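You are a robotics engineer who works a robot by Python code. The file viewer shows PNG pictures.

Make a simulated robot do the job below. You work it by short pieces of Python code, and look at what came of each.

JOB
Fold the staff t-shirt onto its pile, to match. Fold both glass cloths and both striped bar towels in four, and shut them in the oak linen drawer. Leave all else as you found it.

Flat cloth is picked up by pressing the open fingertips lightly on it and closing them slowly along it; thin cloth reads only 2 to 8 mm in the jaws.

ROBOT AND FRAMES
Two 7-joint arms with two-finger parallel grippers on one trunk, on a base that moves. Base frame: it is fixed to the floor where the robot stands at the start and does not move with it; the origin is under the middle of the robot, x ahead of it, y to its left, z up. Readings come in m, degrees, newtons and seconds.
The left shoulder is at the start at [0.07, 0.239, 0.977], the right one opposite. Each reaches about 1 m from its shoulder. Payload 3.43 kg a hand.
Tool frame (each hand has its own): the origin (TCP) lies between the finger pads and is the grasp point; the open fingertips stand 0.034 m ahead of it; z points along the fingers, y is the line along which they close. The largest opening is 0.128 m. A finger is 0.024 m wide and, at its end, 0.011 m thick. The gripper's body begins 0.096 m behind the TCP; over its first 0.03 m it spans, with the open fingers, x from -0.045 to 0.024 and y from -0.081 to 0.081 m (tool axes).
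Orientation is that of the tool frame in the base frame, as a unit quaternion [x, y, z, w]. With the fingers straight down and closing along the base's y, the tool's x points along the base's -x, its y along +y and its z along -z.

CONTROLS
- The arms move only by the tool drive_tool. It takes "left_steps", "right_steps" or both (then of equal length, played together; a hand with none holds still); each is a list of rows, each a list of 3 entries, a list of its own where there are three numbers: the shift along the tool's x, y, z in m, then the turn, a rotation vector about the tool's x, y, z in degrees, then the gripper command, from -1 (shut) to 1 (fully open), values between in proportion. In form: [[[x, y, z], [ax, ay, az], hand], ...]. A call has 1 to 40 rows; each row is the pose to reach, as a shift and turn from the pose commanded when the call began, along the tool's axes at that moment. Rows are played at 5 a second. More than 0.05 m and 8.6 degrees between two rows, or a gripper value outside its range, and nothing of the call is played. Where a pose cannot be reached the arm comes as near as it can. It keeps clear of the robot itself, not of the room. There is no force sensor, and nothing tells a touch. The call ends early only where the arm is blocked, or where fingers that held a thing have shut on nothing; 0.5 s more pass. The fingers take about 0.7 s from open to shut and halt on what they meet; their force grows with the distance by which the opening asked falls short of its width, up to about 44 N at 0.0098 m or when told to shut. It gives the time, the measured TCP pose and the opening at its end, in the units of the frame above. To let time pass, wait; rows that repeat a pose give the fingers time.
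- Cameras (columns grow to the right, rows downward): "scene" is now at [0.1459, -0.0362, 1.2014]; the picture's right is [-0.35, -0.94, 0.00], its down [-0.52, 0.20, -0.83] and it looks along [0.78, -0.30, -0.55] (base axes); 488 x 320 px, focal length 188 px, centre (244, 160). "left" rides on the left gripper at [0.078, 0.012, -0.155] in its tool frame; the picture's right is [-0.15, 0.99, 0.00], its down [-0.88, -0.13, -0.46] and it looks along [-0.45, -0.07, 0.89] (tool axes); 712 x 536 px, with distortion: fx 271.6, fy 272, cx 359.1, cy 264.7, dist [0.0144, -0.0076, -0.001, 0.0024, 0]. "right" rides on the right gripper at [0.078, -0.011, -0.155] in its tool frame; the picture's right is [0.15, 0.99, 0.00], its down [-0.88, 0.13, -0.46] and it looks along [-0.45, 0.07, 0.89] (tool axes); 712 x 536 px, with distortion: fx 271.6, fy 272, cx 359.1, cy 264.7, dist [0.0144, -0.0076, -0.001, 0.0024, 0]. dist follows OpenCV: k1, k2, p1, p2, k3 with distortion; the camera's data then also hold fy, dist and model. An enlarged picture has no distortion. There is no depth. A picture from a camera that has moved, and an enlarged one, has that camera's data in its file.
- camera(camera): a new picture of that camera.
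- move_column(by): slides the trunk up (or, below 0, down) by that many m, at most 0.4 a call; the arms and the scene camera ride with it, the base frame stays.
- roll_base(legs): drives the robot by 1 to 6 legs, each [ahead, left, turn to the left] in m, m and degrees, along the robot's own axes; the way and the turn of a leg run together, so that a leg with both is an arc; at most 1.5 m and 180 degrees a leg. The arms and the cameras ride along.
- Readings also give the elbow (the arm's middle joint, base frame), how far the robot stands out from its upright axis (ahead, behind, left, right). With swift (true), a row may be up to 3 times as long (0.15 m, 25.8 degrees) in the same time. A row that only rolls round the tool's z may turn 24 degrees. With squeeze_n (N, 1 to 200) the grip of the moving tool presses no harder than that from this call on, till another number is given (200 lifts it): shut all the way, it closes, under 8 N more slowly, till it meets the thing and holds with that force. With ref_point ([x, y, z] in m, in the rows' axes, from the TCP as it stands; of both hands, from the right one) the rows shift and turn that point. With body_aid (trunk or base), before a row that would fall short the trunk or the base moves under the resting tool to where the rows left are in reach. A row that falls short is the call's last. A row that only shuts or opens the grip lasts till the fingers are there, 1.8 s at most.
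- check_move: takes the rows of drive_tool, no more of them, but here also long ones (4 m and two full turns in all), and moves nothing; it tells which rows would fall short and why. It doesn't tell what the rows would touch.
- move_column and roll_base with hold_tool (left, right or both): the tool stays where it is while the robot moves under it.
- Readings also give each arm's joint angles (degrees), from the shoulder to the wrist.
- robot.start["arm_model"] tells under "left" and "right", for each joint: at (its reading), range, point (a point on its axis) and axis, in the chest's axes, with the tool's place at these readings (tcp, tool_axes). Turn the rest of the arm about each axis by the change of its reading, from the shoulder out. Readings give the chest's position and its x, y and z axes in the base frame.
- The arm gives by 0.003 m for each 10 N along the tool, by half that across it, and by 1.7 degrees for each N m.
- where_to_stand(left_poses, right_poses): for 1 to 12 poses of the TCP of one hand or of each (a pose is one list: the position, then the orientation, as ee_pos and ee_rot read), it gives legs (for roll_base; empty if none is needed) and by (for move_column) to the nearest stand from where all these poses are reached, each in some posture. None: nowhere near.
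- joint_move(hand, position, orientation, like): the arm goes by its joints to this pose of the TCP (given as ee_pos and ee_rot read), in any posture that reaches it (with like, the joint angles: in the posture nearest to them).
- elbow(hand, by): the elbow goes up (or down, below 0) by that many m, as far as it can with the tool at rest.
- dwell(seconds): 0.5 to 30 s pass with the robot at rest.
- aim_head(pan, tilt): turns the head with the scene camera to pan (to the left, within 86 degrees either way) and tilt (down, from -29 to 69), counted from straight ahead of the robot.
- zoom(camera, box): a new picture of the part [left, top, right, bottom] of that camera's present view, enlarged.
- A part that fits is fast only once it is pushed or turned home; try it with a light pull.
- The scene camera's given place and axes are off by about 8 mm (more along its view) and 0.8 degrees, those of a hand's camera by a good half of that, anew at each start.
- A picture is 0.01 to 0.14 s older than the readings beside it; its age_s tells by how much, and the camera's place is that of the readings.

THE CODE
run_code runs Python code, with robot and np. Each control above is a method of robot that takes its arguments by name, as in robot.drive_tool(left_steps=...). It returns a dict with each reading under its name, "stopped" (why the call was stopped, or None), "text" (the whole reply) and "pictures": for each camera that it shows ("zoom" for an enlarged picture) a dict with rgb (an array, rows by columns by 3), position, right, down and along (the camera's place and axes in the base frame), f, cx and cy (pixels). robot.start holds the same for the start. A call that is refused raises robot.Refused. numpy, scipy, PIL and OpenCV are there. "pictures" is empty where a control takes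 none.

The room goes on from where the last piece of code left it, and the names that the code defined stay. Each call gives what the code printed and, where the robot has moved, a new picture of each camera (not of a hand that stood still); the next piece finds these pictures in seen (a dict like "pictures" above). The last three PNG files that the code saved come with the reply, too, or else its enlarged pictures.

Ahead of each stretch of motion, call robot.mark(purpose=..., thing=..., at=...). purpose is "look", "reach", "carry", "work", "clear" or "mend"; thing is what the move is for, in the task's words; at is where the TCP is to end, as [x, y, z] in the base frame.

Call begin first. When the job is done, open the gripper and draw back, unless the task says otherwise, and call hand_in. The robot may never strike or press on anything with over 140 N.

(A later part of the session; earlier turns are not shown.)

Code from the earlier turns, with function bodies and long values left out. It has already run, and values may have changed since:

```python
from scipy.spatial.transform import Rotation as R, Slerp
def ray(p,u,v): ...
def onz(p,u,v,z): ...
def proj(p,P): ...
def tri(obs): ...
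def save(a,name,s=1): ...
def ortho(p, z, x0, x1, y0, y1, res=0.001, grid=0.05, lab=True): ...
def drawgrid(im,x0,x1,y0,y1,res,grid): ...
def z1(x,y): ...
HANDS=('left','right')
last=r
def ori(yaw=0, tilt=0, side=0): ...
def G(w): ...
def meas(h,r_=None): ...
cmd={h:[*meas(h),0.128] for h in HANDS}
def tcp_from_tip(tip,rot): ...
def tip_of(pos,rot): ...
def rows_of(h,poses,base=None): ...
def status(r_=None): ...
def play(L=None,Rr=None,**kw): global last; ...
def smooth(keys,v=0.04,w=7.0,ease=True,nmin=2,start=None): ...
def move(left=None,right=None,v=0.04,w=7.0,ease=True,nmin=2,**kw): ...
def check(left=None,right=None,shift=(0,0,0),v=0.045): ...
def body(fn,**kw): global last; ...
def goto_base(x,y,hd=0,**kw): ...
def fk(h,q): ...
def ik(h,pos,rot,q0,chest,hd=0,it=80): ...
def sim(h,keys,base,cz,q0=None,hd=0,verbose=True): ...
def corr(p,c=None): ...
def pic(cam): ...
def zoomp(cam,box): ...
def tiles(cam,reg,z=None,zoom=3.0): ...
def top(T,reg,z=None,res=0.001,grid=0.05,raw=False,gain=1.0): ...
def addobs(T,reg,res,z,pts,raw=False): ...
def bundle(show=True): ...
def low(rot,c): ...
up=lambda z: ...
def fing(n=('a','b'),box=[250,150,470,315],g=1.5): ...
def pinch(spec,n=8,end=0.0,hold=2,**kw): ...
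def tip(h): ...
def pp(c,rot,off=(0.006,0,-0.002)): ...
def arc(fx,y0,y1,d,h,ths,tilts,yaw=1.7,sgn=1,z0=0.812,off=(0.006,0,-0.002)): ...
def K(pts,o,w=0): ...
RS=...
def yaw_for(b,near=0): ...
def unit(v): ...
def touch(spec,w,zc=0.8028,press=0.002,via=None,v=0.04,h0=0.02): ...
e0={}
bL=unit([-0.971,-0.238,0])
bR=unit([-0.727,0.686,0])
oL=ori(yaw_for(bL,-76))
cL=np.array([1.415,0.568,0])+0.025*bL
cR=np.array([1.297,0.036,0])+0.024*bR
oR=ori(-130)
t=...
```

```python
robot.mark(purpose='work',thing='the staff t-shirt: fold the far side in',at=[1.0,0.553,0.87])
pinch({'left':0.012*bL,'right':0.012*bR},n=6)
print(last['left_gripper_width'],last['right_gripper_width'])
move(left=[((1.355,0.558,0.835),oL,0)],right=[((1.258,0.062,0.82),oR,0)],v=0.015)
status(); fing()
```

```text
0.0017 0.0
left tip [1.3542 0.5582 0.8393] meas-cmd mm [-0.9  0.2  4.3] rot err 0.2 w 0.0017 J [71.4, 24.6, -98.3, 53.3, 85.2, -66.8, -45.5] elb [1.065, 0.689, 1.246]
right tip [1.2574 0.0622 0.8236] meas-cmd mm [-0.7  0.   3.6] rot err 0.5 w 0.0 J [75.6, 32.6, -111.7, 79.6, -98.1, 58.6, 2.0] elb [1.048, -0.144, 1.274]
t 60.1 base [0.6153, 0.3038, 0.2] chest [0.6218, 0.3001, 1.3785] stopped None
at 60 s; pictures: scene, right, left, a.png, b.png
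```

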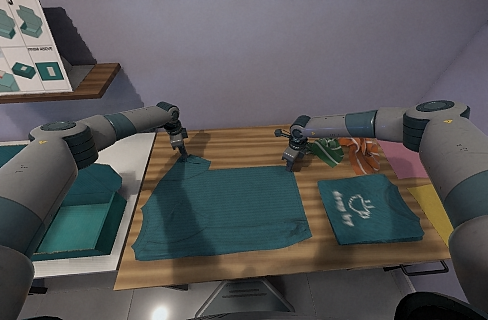

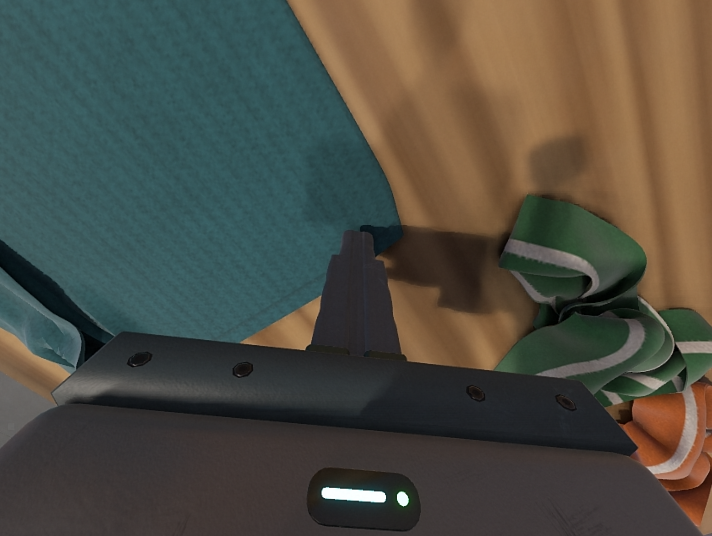

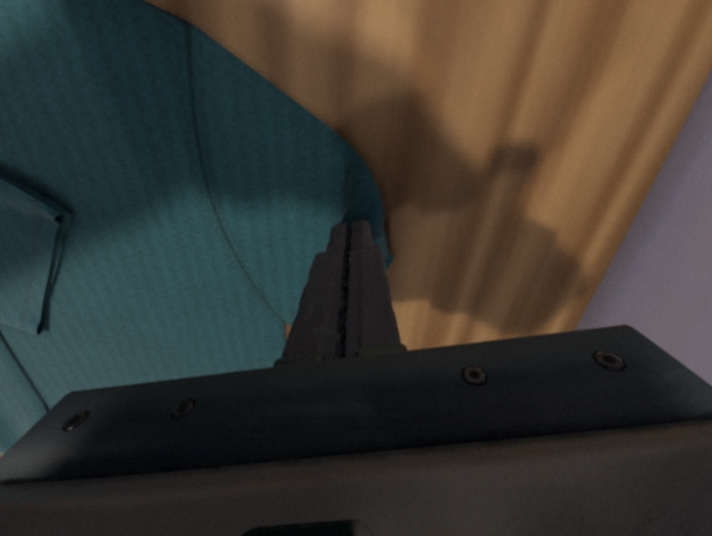

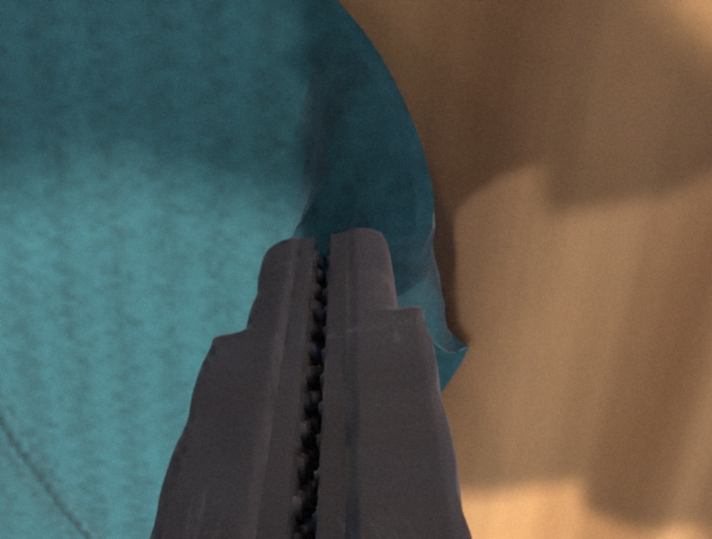

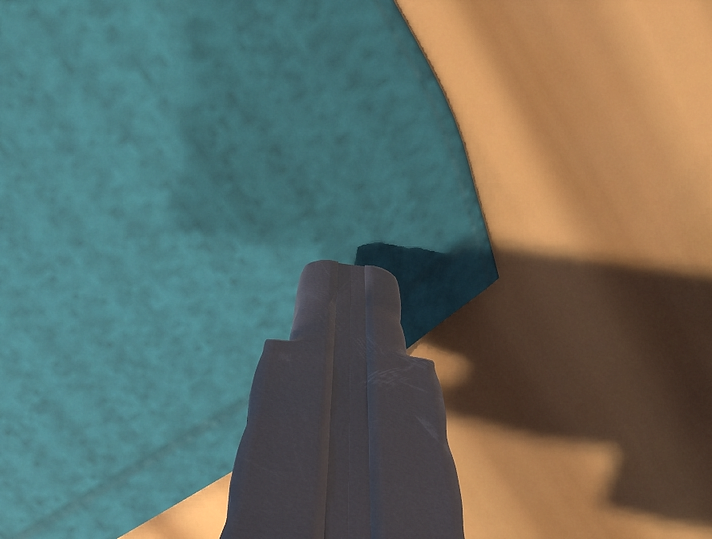

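```python
RC=(1.18,1.36,-0.04,0.2)
save(top(tiles('right',RC,zoom=2),RC,res=0.0003,grid=0.02,gain=1.4),'a.png')
save(np.clip(zoomp('scene',[155,130,225,180])['rgb']*2.0,0,255),'b.png',2)
save(np.clip(zoomp('left',[290,120,450,300])['rgb']*2.2,0,255),'c.png',1.3)
```

```text
at 60 s; pictures: a.png, b.png, c.png
```

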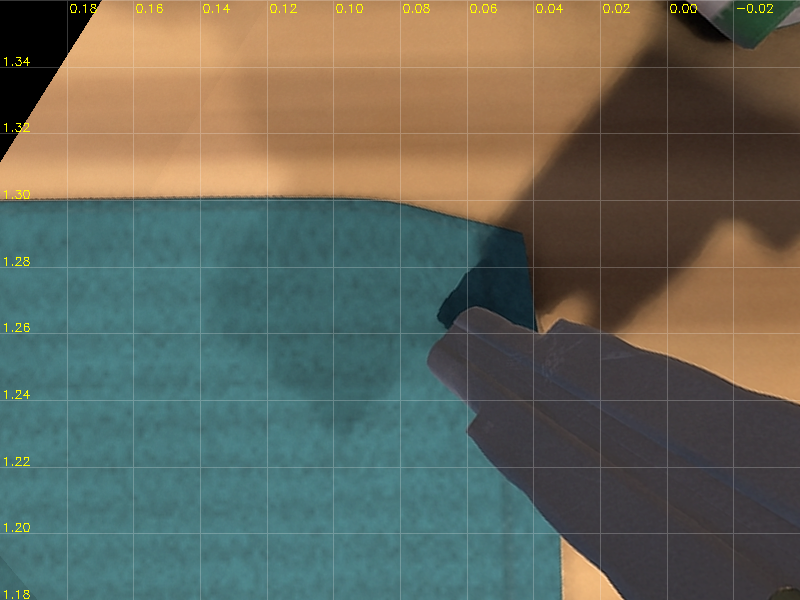

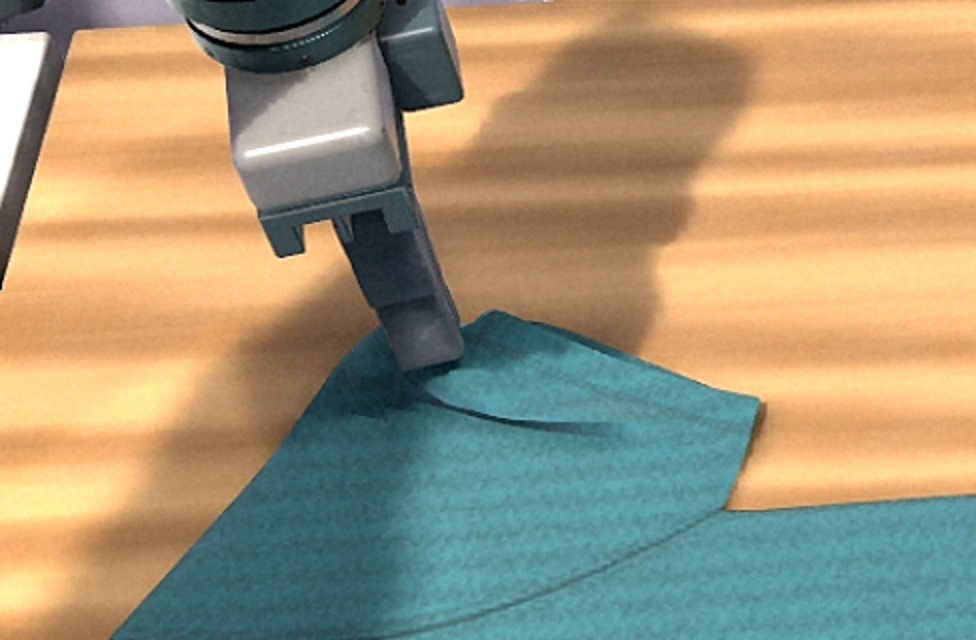

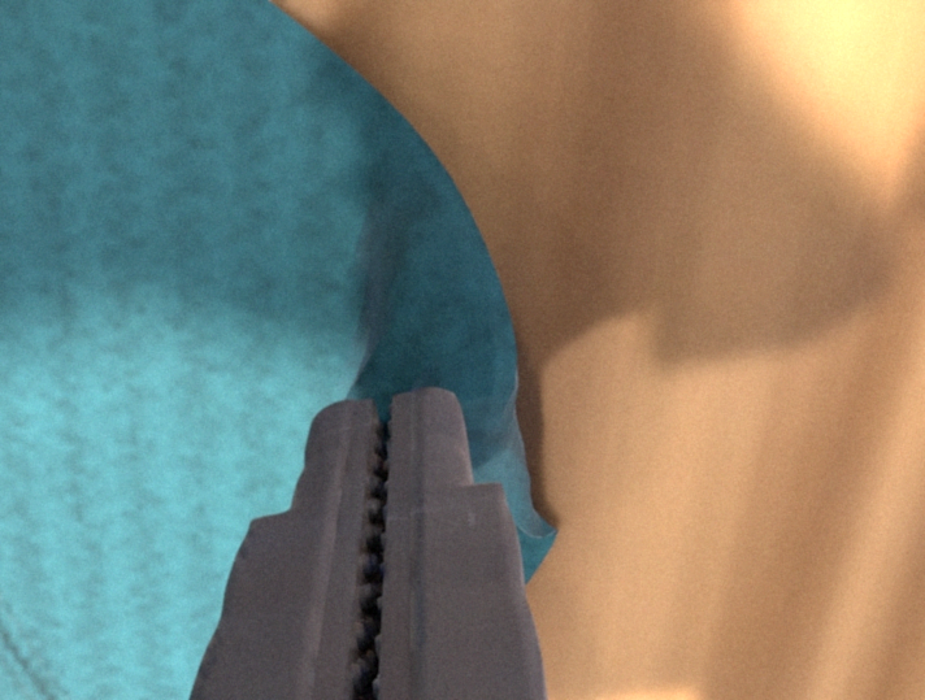

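```python
robot.mark(purpose='mend',thing='the staff t-shirt: pinch the far hem corner again',at=[1.267,0.064,0.835])
cR=np.array([1.292,0.041,0])+0.034*bR
move(right=[(cR+up(0.822),oR,0.044)],nmin=4)
move(right=[(cR+up(0.7965),oR,0.044)],v=0.008)
status()
pinch({'right':0.015*bR},n=8)
print(last['right_gripper_width'])
move(right=[(tip('right')*[1,1,0]+[-0.008,0,0.82],oR,0)],v=0.015)
status(); fing((None,'b'))
```

```text
left tip [1.3539 0.5586 0.8396] meas-cmd mm [-1.2  0.6  4.6] rot err 0.3 w 0.0017 J [71.4, 24.5, -98.3, 53.0, 85.3, -66.7, -45.6] elb [1.065, 0.688, 1.246]
right tip [1.2668 0.065  0.8027] meas-cmd mm [-0.6  0.5  6.2] rot err 0.4 w 0.044 J [74.0, 30.0, -112.4, 74.2, -96.5, 56.8, -0.8] elb [1.053, -0.127, 1.261]
t 62.8 base [0.6153, 0.3038, 0.2] chest [0.6207, 0.3005, 1.3789] stopped None
0.0029
left tip [1.3545 0.5584 0.8393] meas-cmd mm [-0.6  0.4  4.3] rot err 0.2 w 0.0017 J [71.4, 24.5, -98.3, 53.1, 85.3, -66.8, -45.6] elb [1.065, 0.688, 1.246]
right tip [1.2476 0.0746 0.8233] meas-cmd mm [-1.  -0.   3.3] rot err 0.5 w 0.0029 J [76.1, 32.0, -113.0, 81.9, -99.4, 58.3, 5.5] elb [1.05, -0.14, 1.276]
t 66.0 base [0.6153, 0.3039, 0.2] chest [0.6217, 0.3001, 1.3787] stopped None
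at 66 s; pictures: scene, right, b.png
```

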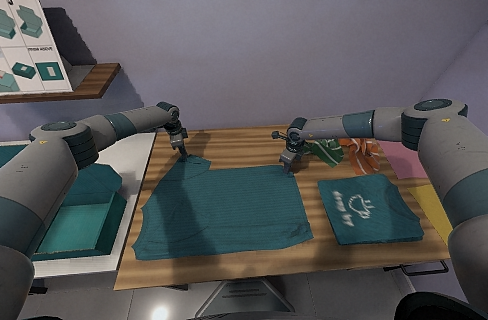

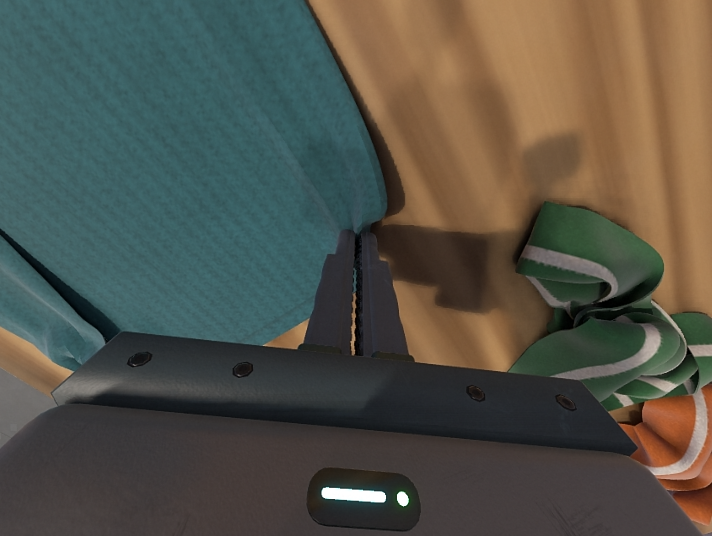

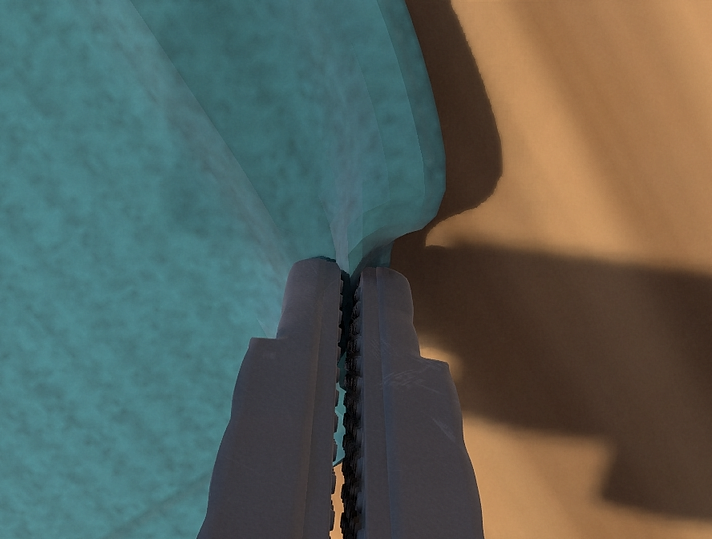

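```python
robot.mark(purpose='work',thing='the staff t-shirt: fold the far side in',at=[1.015,0.548,0.876])
KL=[(p,oL,0) for p in [(1.27,0.556,0.90),(1.175,0.553,0.975),(1.08,0.55,0.903),(1.015,0.548,0.843)]]
KR=[(p,oR,0) for p in [(1.222,0.075,0.838),(1.19,0.074,0.856),(1.163,0.073,0.843),(1.142,0.072,0.832)]]
move(left=KL,right=KR,v=0.028)
status()
save(top(tiles('scene',RS,zoom=2.5),RS,res=0.0008,grid=0.05,gain=1.4),'a.png')
fing(('b','c'),box=[200,110,520,350],g=1.6)
```

```text
left tip [1.0145 0.5486 0.8456] meas-cmd mm [-0.6  0.6  2.6] rot err 0.3 w 0.0017 J [66.3, 50.9, -109.6, 125.3, 53.3, -69.8, 7.5] elb [0.949, 0.853, 1.252]
right tip [1.1413 0.0731 0.835 ] meas-cmd mm [-0.9  1.1  3. ] rot err 0.5 w 0.0029 J [76.9, 39.7, -116.4, 104.1, -111.4, 59.5, 23.1] elb [1.021, -0.19, 1.287]
t 71.2 base [0.6153, 0.3038, 0.2] chest [0.6201, 0.3006, 1.3794] stopped None
at 71 s; pictures: scene, right, left, a.png, b.png, c.png
```

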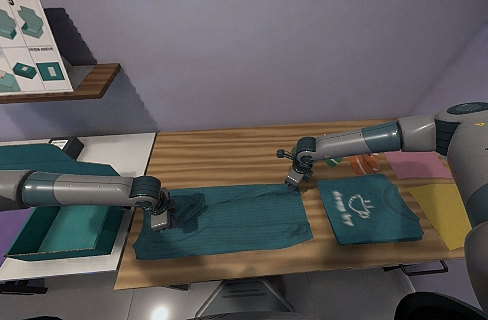

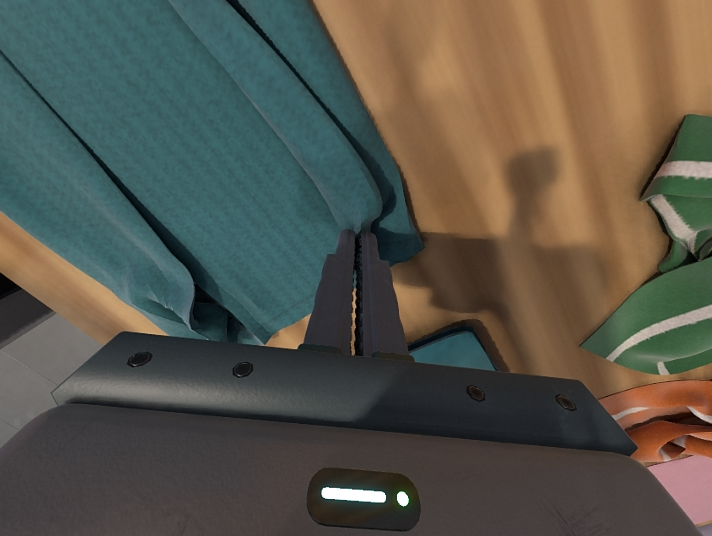

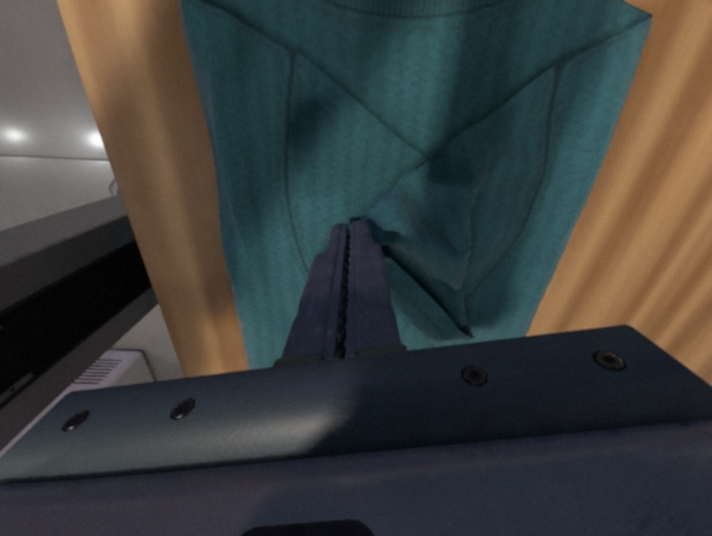

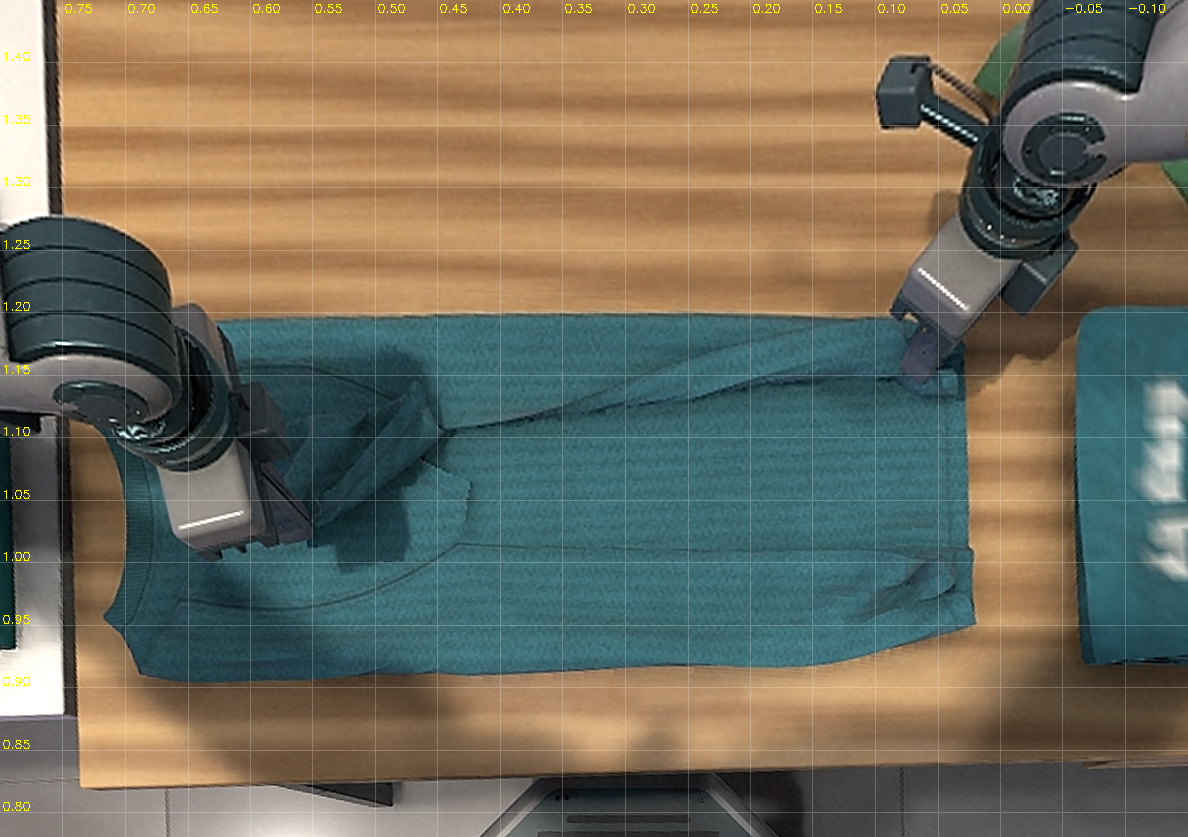

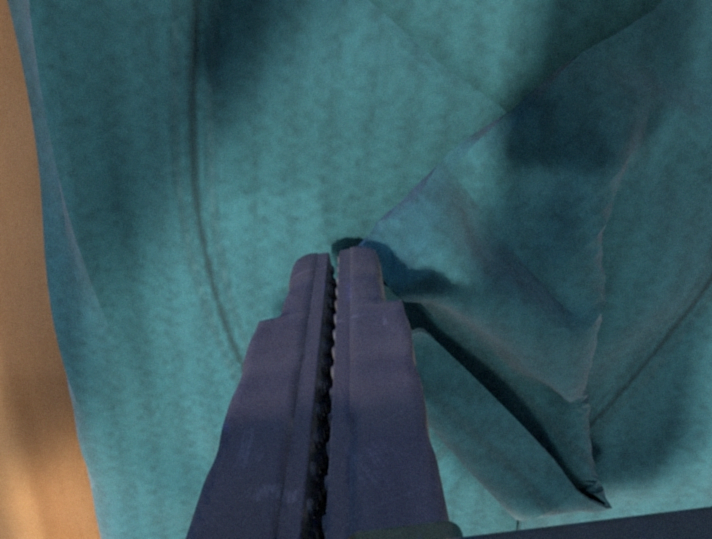

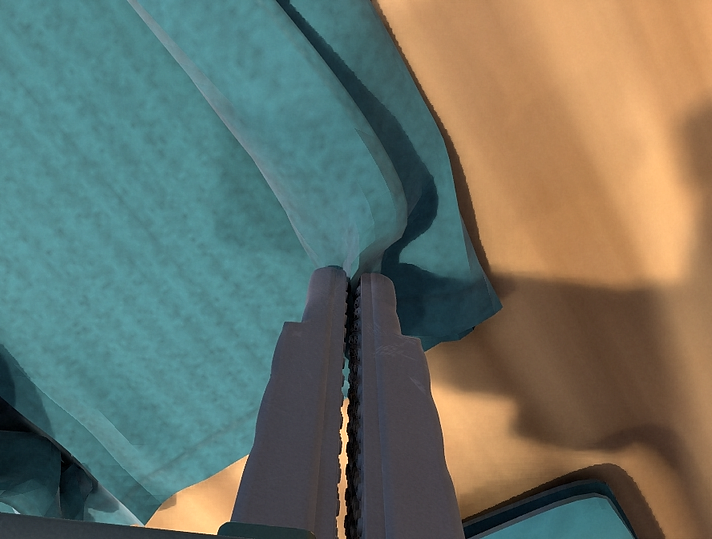

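```python
def lean(q,deg,toward):
    """lean the fingers of q by deg toward the horizontal direction"""
    ax=np.cross([0,0,-1],unit([toward[0],toward[1],0])); return R.from_rotvec(unit(ax)*np.radians(deg))*q
oL2=lean(oL,30,(1,0)); oR2=lean(oR,30,(1,0))
KL=[((0.985,0.546,0.845),oL2,0)]; KR=[((1.13,0.069,0.838),oR2,0)]
KL2=[((0.965,0.546,0.84),oL2,0.03),((0.94,0.546,0.845),oL2,0.035),((0.92,0.53,0.90),lean(oL,20,(1,0)),0.045)]
KR2=[((1.115,0.064,0.830),oR2,0.03),((1.06,0.058,0.828),oR2,0.035),((1.04,0.05,0.90),lean(oR,10,(1,0)),0.045)]
t=check(left=KL+KL2,right=KR+KR2)
if 'every row' in t:
    move(left=KL,right=KR,v=0.015)
    robot.mark(purpose='clear',thing='the staff t-shirt: let go of the far side',at=[1.04,0.05,0.93])
    P={}
    for h,k in (('left',KL2[0]),('right',KR2[0])):
        p,q,w=cmd[h]; p1=tcp_from_tip(k[0],q); P[h]=[(p+(p1-p)*f,q,ww) for f,ww in ((0.1,0.012),(0.5,0.024),(1,0.03))]
    play(P['left'],P['right'])
    move(left=KL2[1:],right=KR2[1:],v=0.025)
    status()
    save(top(tiles('scene',RS,zoom=2.5),RS,res=0.0008,grid=0.05,gain=1.4),'a.png')
```

```text
left hand would fall short: row 4 (row 4: joint 4 at its end (1 is at the shoulder); short by 0.053 m and 9.0 degrees; the last pose is in reach with the trunk moved by -0.55 m; with body_aid the robot looks for a place from which the rows are in reach)
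right hand would fall short: row 2, 3 (row 2: joint 5 at its end (1 is at the shoulder); short by 0.016 m and 0.0 degrees; another posture of the arm reaches the last pose; with body_aid the robot looks for a place from which the rows are in reach)
at 71 s; pictures: scene
```

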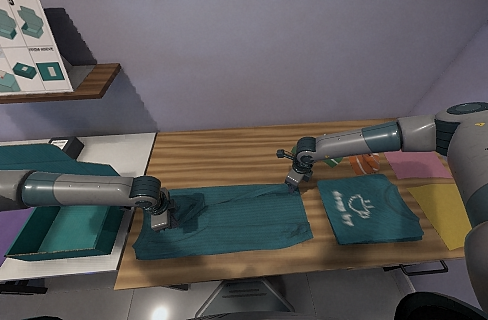

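```python
oL2=lean(oL,22,(1,0)); oR2=lean(oR,18,(1,0))
KL=[((0.985,0.546,0.845),oL2,0)]; KR=[((1.13,0.069,0.838),oR2,0)]
KL2=[((0.965,0.546,0.84),oL2,0.03),((0.94,0.546,0.845),lean(oL,15,(1,0)),0.035),((0.94,0.48,0.93),ori(-88),0.045)]
KR2=[((1.115,0.064,0.830),oR2,0.03),((1.06,0.058,0.828),lean(oR,12,(1,0)),0.035),((1.10,0.03,0.93),ori(-105),0.045)]
t=check(left=KL+KL2,right=KR+KR2)
if 'every row' in t:
    move(left=KL,right=KR,v=0.015)
    robot.mark(purpose='clear',thing='the staff t-shirt: let go of the far side',at=[1.10,0.03,0.96])
    P={}
    for h,k in (('left',KL2[0]),('right',KR2[0])):
        p,q,w=cmd[h]; p1=tcp_from_tip(k[0],q); P[h]=[(p+(p1-p)*f,q,ww) for f,ww in ((0.1,0.012),(0.5,0.024),(1,0.03))]
    play(P['left'],P['right'])
    KL3=[KL2[1],((0.93,0.54,0.885),lean(oL,8,(1,0)),0.04),KL2[2]]; KR3=[KR2[1],((1.055,0.052,0.87),lean(ori(-122),6,(1,0)),0.04),KR2[2]]
    move(left=KL3,right=KR3,v=0.028)
    status()
    save(top(tiles('scene',RS,zoom=2.5),RS,res=0.0008,grid=0.05,gain=1.4),'a.png')
```

```text
every row is in reach
left tip [0.9319 0.5424 0.8716] meas-cmd mm [-14.1  62.3 -58.9] rot err 15.5 w 0.0405 J [57.7, 53.9, -112.7, 144.1, 28.2, -82.2, 24.3] elb [0.912, 0.868, 1.221]
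right tip [1.0536 0.0525 0.8744] meas-cmd mm [-50.1  22.5 -55.8] rot err 18.0 w 0.0405 J [78.7, 48.8, -120.8, 126.7, -129.1, 64.7, 32.3] elb [0.979, -0.243, 1.303]
t 75.9 base [0.6153, 0.3039, 0.2] chest [0.6192, 0.3002, 1.3788] stopped None
at 76 s; pictures: scene, right, left, a.png
```

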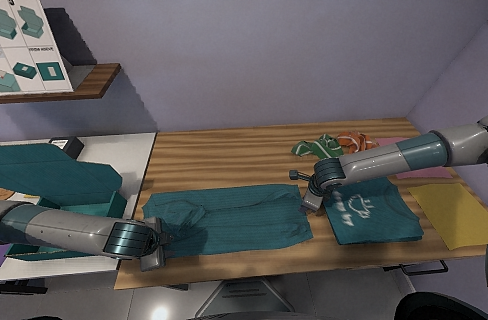

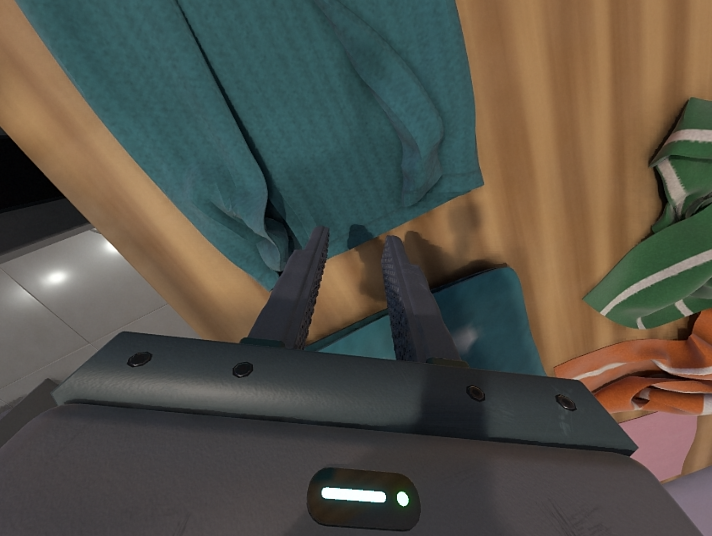

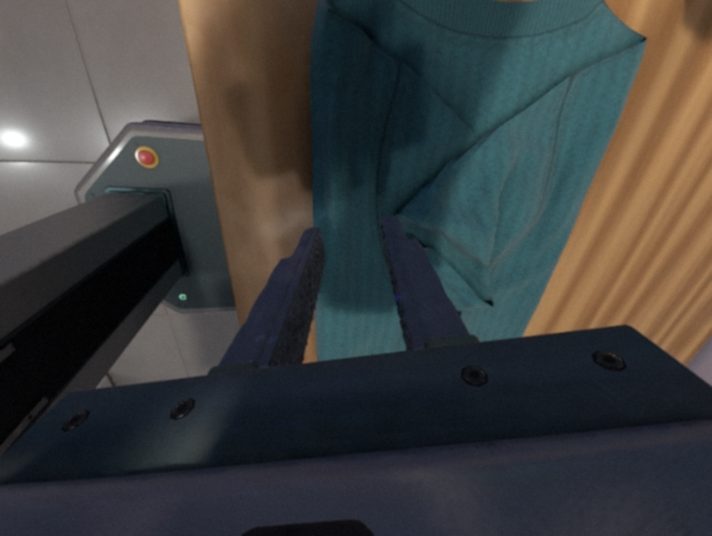

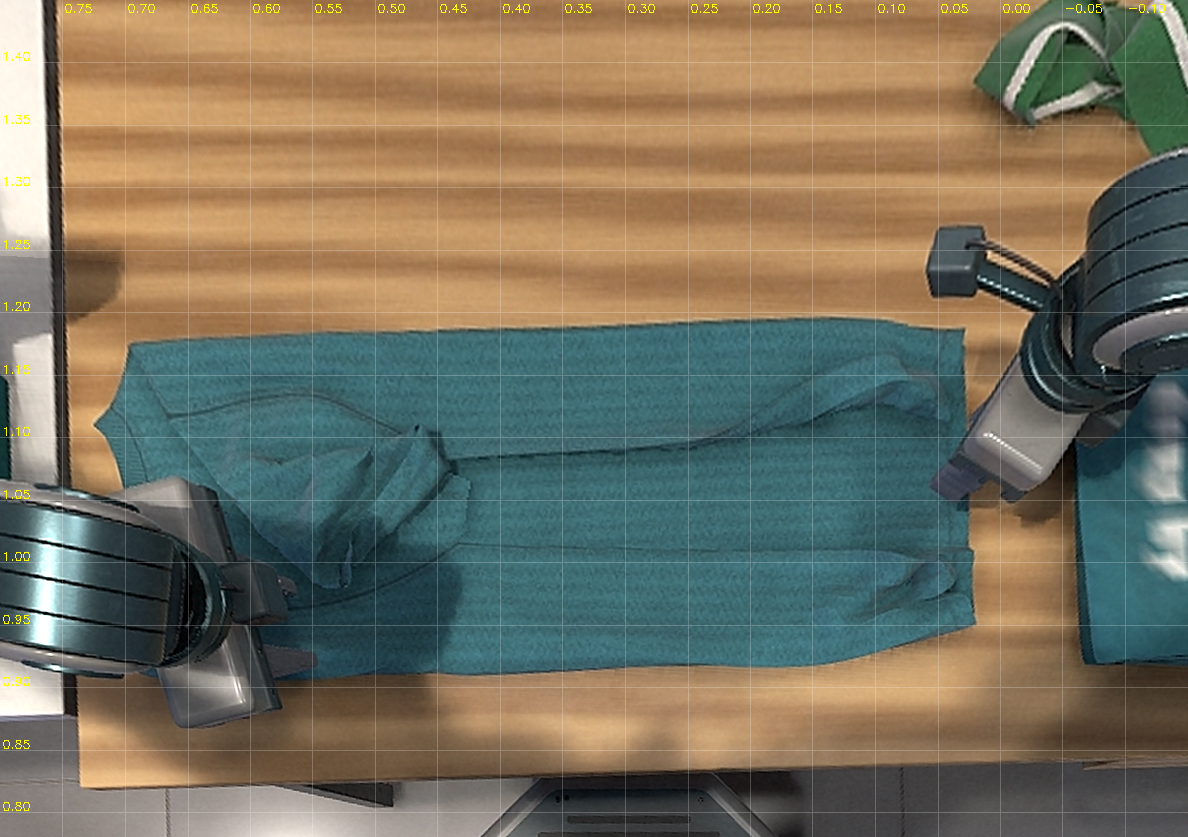

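```python
print(last['text'])
def play(L=None,Rr=None,**kw):
    global last
    P={'left':L,'right':Rr}; P={h:v for h,v in P.items() if v}
    n=len(next(iter(P.values())))
    k=int(np.ceil(n/40)); cuts=np.linspace(0,n,k+1).round().astype(int)
    for a_,b_ in zip(cuts[:-1],cuts[1:]):
        args={h+'_steps':rows_of(h,v[a_:b_]) for h,v in P.items()}
        last=robot.drive_tool(**args,**kw)
        bad=any(np.linalg.norm(meas(h)[0]-v[b_-1][0])>0.016 or np.degrees((meas(h)[1]*v[b_-1][1].inv()).magnitude())>4 for h,v in P.items())
        if last['stopped'] or bad:
            print('ENDED EARLY',last['stopped'],[l for l in last['text'].split('\n') if not l.startswith(('left_','right_','chest','trunk','head','stands','robot x'))])
            for h,v in P.items():
                p,q=meas(h); i=int(np.argmin([np.linalg.norm(x[0]-p)+0.2*(x[1]*q.inv()).magnitude() for x in v[a_:b_]])); cmd[h]=[p-[0,0,0.002],q,v[a_+i][2]]
            return False
        for h,v in P.items(): cmd[h]=[np.array(v[b_-1][0],float),v[b_-1][1],v[b_-1][2]]
    return True
for h in HANDS: cmd[h]=[meas(h)[0]-[0,0,0.002],meas(h)[1],0.04]
save(np.clip(zoomp('left',[370,110,570,330])['rgb']*2.2,0,255),'a.png',1.4)
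save(np.clip(zoomp('scene',[150,185,226,240])['rgb']*2.0,0,255),'b.png',2)
save(np.clip(zoomp('right',[200,20,520,300])['rgb']*2.0,0,255),'c.png',1.4)
```

```text
time: 75.9
left_ee_pos: [0.9259, 0.5423, 0.9051]
left_ee_rot: [0.615, 0.783, 0.056, 0.068]
left_gripper_width: 0.0405
left_joint angles: [57.7, 53.9, -112.7, 144.1, 28.2, -82.2, 24.3]
left_elbow: [0.912, 0.868, 1.221]
left hand out of reach, approached as far as the arm can: row 5 (row 5: joint 4 at its end (1 is at the shoulder); short by 0.017 m and 2.0 degrees)
right_ee_pos: [1.0499, 0.0525, 0.9082]
right_ee_rot: [0.873, 0.485, 0.048, 0.027]
right_gripper_width: 0.0405
right_joint angles: [78.7, 48.8, -120.8, 126.7, -129.1, 64.7, 32.3]
right_elbow: [0.979, -0.243, 1.303]
left joints allow a turn about the tool's z of: [220.0, -230.0]
right joints allow a turn about the tool's z of: [160.0, -220.0]
trunk travel left (down, up): [-0.859, 0.081]
robot x, y, heading: [0.6153, 0.3039, 0.2]
stands out: [0.49, 0.3, 0.65, 0.62]
chest position: [0.6192, 0.3002, 1.3788]
chest axes: [[1.0, 0.0002, -0.0031], [-0.0002, 1.0, 0.0], [0.0031, 0.0, 1.0]]
head pan, tilt: [-2.9, 51.9]
at 76 s; pictures: a.png, b.png, c.png
```

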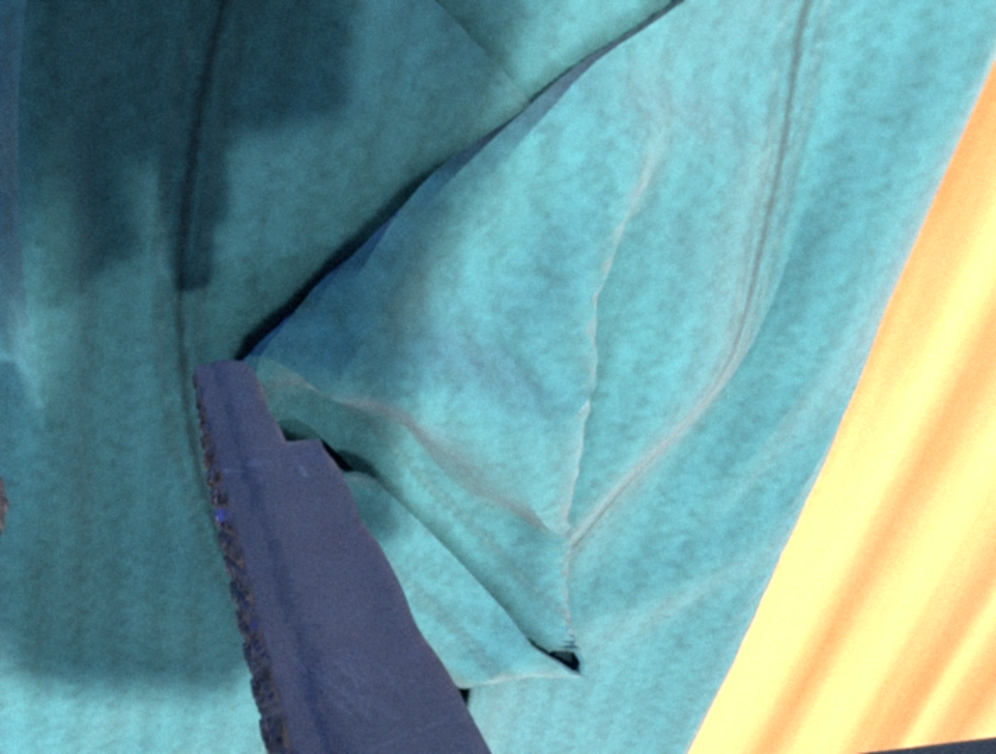

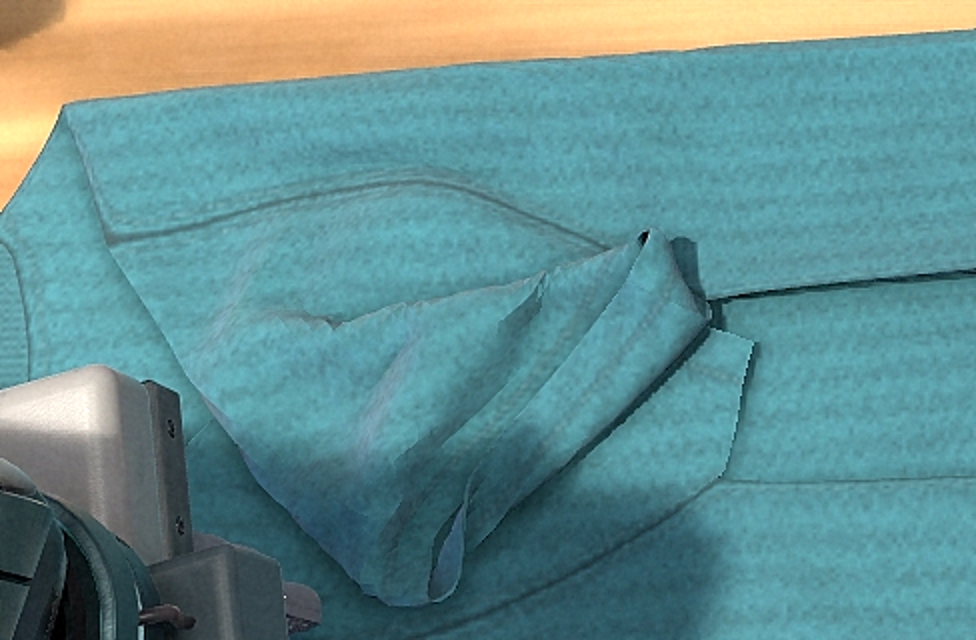

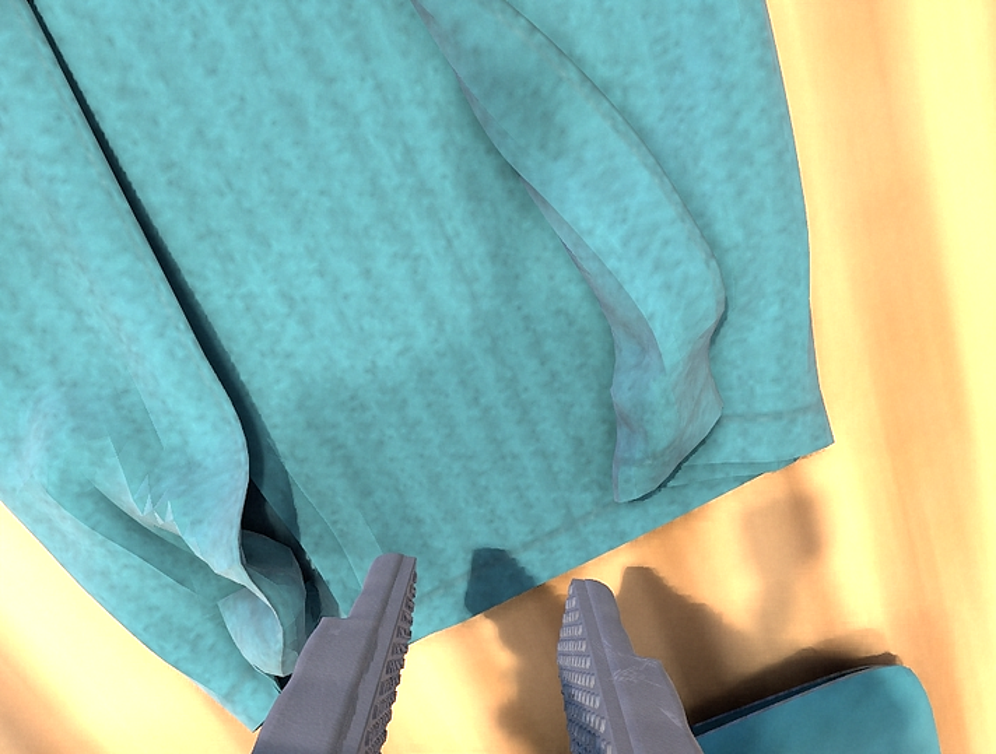

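```python
robot.mark(purpose='reach',thing='the staff t-shirt: both corners of the hem',at=[0.962,0.058,0.84])
goto_base(0.63,0.10,0,hold_tool='right')
status()
oL=ori(1.7); oR=ori(-178.3)
lL=lean(oL,15,(0,-1)); lR=lean(oR,15,(0,-1))
cL=np.array([0.963,0.059,0]); cR=np.array([1.172,0.066,0])
t=check(left=[(cL+up(0.88),oL,0.045),(cL+up(0.80),oL,0.045),((0.955,0.0,0.90),oL,0),((0.955,-0.2,0.92),lL,0),((0.955,-0.325,0.835),lL,0)],
        right=[(cR+up(0.88),oR,0.045),(cR+up(0.80),oR,0.045),((1.175,0.0,0.90),oR,0),((1.18,-0.2,0.92),lR,0),((1.186,-0.318,0.835),lR,0)])
if 'every row' in t:
    move(left=[((0.95,0.2,0.90),ori(-35),0.045),(cL+up(0.865),oL,0.045)],right=[((1.12,0.06,0.885),ori(-150),0.045),(cR+up(0.865),oR,0.045)])
    status()
    RC=(0.88,1.24,-0.1,0.2)
    save(top(tiles('left',RC,zoom=1.5),RC,res=0.0005,grid=0.02,gain=1.5),'a.png'); save(top(tiles('right',RC,zoom=1.5),RC,res=0.0005,grid=0.02,gain=1.5),'b.png')
```

```text
left tip [0.9463 0.3349 0.8713] meas-cmd mm [ 0. -0.  2.] rot err 0.0 w 0.0405 J [57.7, 53.9, -112.7, 144.2, 28.2, -82.3, 24.4] elb [0.927, 0.66, 1.22]
right tip [1.0535 0.0493 0.8744] meas-cmd mm [ 0. -0.  2.] rot err 0.0 w 0.0405 J [73.4, 20.1, -113.0, 120.4, -125.2, 76.5, 50.7] elb [1.089, -0.267, 1.249]
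t 80.7 base [0.6309, 0.0944, -0.6] chest [0.6331, 0.094, 1.3785] stopped None
left hand would fall short: row 5 (row 5: the arm would meet the robot's body; short by 0.103 m and 0.0 degrees; no clear posture reaches the last pose from here; it does with the base 0.0 m ahead and -0.2 to the left and the trunk moved by -0.15; with body_aid the robot looks for a place from which the rows are in reach)
at 81 s; pictures: scene, right, left
```

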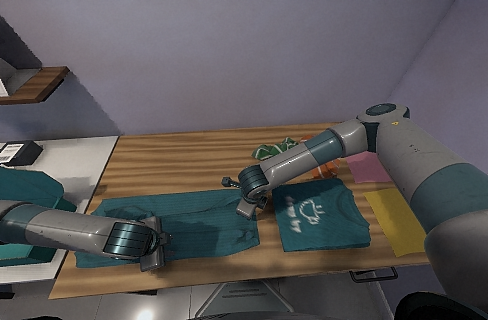

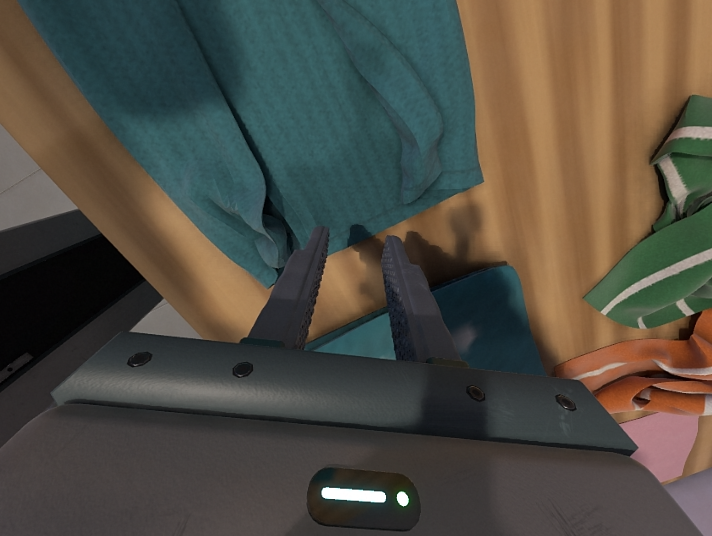

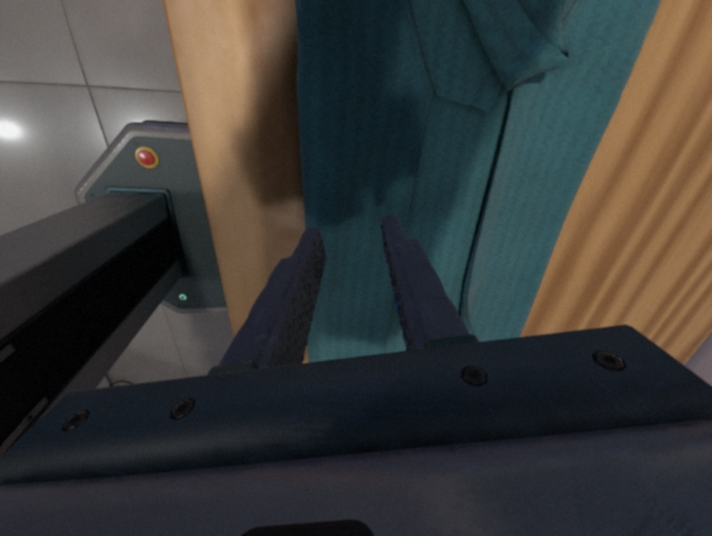

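```python
for ln,tl in ((25,0),(35,0),(25,-12),(15,-15)):
    lL=lean(ori(1.7,tl),ln,(0,-1)); lR=lean(oR,min(ln,15),(0,-1)); print('--',ln,tl)
    check(left=[(cL+up(0.88),oL,0.045),(cL+up(0.80),oL,0.045),((0.955,0.0,0.90),oL,0),((0.955,-0.2,0.92),lL,0),((0.955,-0.325,0.835),lL,0)],
        right=[(cR+up(0.88),oR,0.045),(cR+up(0.80),oR,0.045),((1.175,0.0,0.90),oR,0),((1.18,-0.2,0.92),lR,0),((1.186,-0.318,0.835),lR,0)])
lL=lean(ori(1.7,0),25,(0,-1))
_=sim('left',[(cL+up(0.80),oL),((0.955,-0.2,0.92),lL),((0.955,-0.325,0.835),lL)],(0.631,0.094),1.378)
_=sim('right',[(cR+up(0.80),oR),((1.18,-0.2,0.92),lR),((1.186,-0.318,0.835),lR)],(0.631,0.094),1.378)
```

```text
-- 25 0
left hand would fall short: row 5 (row 5: the arm would meet the robot's body; short by 0.056 m and 0.0 degrees; no clear posture reaches the last pose from here; it does with the base 0.0 m ahead and -0.2 to the left; with body_aid the robot looks for a place from which the rows are in reach)
-- 35 0
left hand would fall short: row 5 (row 5: the arm would meet the robot's body; short by 0.019 m and 0.0 degrees; the last pose is in reach with the trunk moved by -0.5 m; with body_aid the robot looks for a place from which the rows are in reach)
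-- 25 -12
left hand would fall short: row 5 (row 5: the arm would meet the robot's body; short by 0.038 m and 0.0 degrees; no clear posture reaches the last pose from here; it does with the base -0.141 m ahead and -0.141 to the left; with body_aid the robot looks for a place from which the rows are in reach)
-- 15 -15
left hand would fall short: row 5 (row 5: the arm would meet the robot's body; short by 0.092 m and 0.0 degrees; no clear posture reaches the last pose from here; it does with the base -0.141 m ahead and -0.141 to the left; with body_aid the robot looks for a place from which the rows are in reach)
left [0.963 0.059 0.8  ] err 0.000 [ 42.  13. -92. 112.  42. -95. 100.] elb [0.99 0.4  1.06]
left [ 0.955 -0.2    0.92 ] err 0.000 [ 41.  -8. -82. 103.  39. -87. 100.] elb [0.98 0.24 1.06]
left [ 0.955 -0.325  0.835] err 0.043 [ 40. -21. -90.  70.  39. -68.  94.] elb [0.95 0.15 1.08]
right [1.172 0.066 0.8  ] err 0.000 [  64.   16. -102.   88. -115.   71.   77.] elb [ 1.08 -0.24  1.19]
right [ 1.18 -0.2   0.92] err 0.000 [  78.   42. -106.  106. -111.   84.   68.] elb [ 1.04 -0.41  1.3 ]
right [ 1.186 -0.318  0.835] err 0.000 [  70.   50. -106.   95. -117.   73.   54.] elb [ 0.98 -0.46  1.27]
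at 81 s; pictures: scene
```

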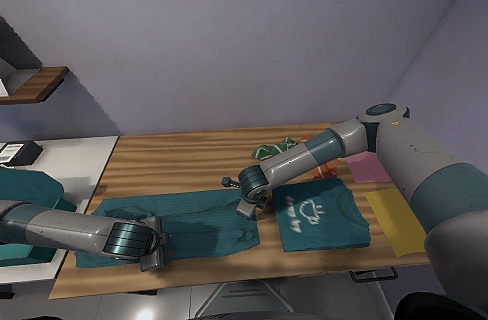

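```python
lL=lean(oL,12,(0,-1)); lR=lean(oR,12,(0,-1))
t=check(left=[(cL+up(0.88),oL,0.045),(cL+up(0.80),oL,0.045),((0.955,0.0,0.90),oL,0),((0.955,-0.12,0.92),lL,0),((0.955,-0.175,0.835),lL,0)],
        right=[(cR+up(0.88),oR,0.045),(cR+up(0.80),oR,0.045),((1.175,0.0,0.90),oR,0),((1.18,-0.12,0.92),lR,0),((1.186,-0.168,0.835),lR,0)])
if 'every row' in t:
    move(left=[((0.955,0.2,0.885),ori(-35),0.045),(cL+up(0.855),oL,0.045)],right=[((1.12,0.06,0.88),ori(-150),0.045),(cR+up(0.855),oR,0.045)])
    status()
    RC=(0.88,1.24,-0.1,0.2)
    save(top(tiles('left',RC,zoom=1.5),RC,res=0.0005,grid=0.02,gain=1.5),'a.png'); save(top(tiles('right',RC,zoom=1.5),RC,res=0.0005,grid=0.02,gain=1.5),'b.png')
```

```text
every row is in reach
left tip [0.9623 0.0574 0.8576] meas-cmd mm [-0.8 -1.8  2.6] rot err 0.4 w 0.0434 J [46.7, 12.0, -90.8, 118.8, 47.3, -101.3, 104.6] elb [1.009, 0.388, 1.087]
right tip [1.1723 0.0648 0.857 ] meas-cmd mm [ 0.4 -1.3  2. ] rot err 0.3 w 0.0434 J [69.1, 17.9, -100.1, 94.0, -111.7, 75.5, 78.8] elb [1.086, -0.249, 1.225]
t 83.9 base [0.6309, 0.0945, -0.5] chest [0.6339, 0.0921, 1.3786] stopped None
at 84 s; pictures: scene, right, left, a.png, b.png
```

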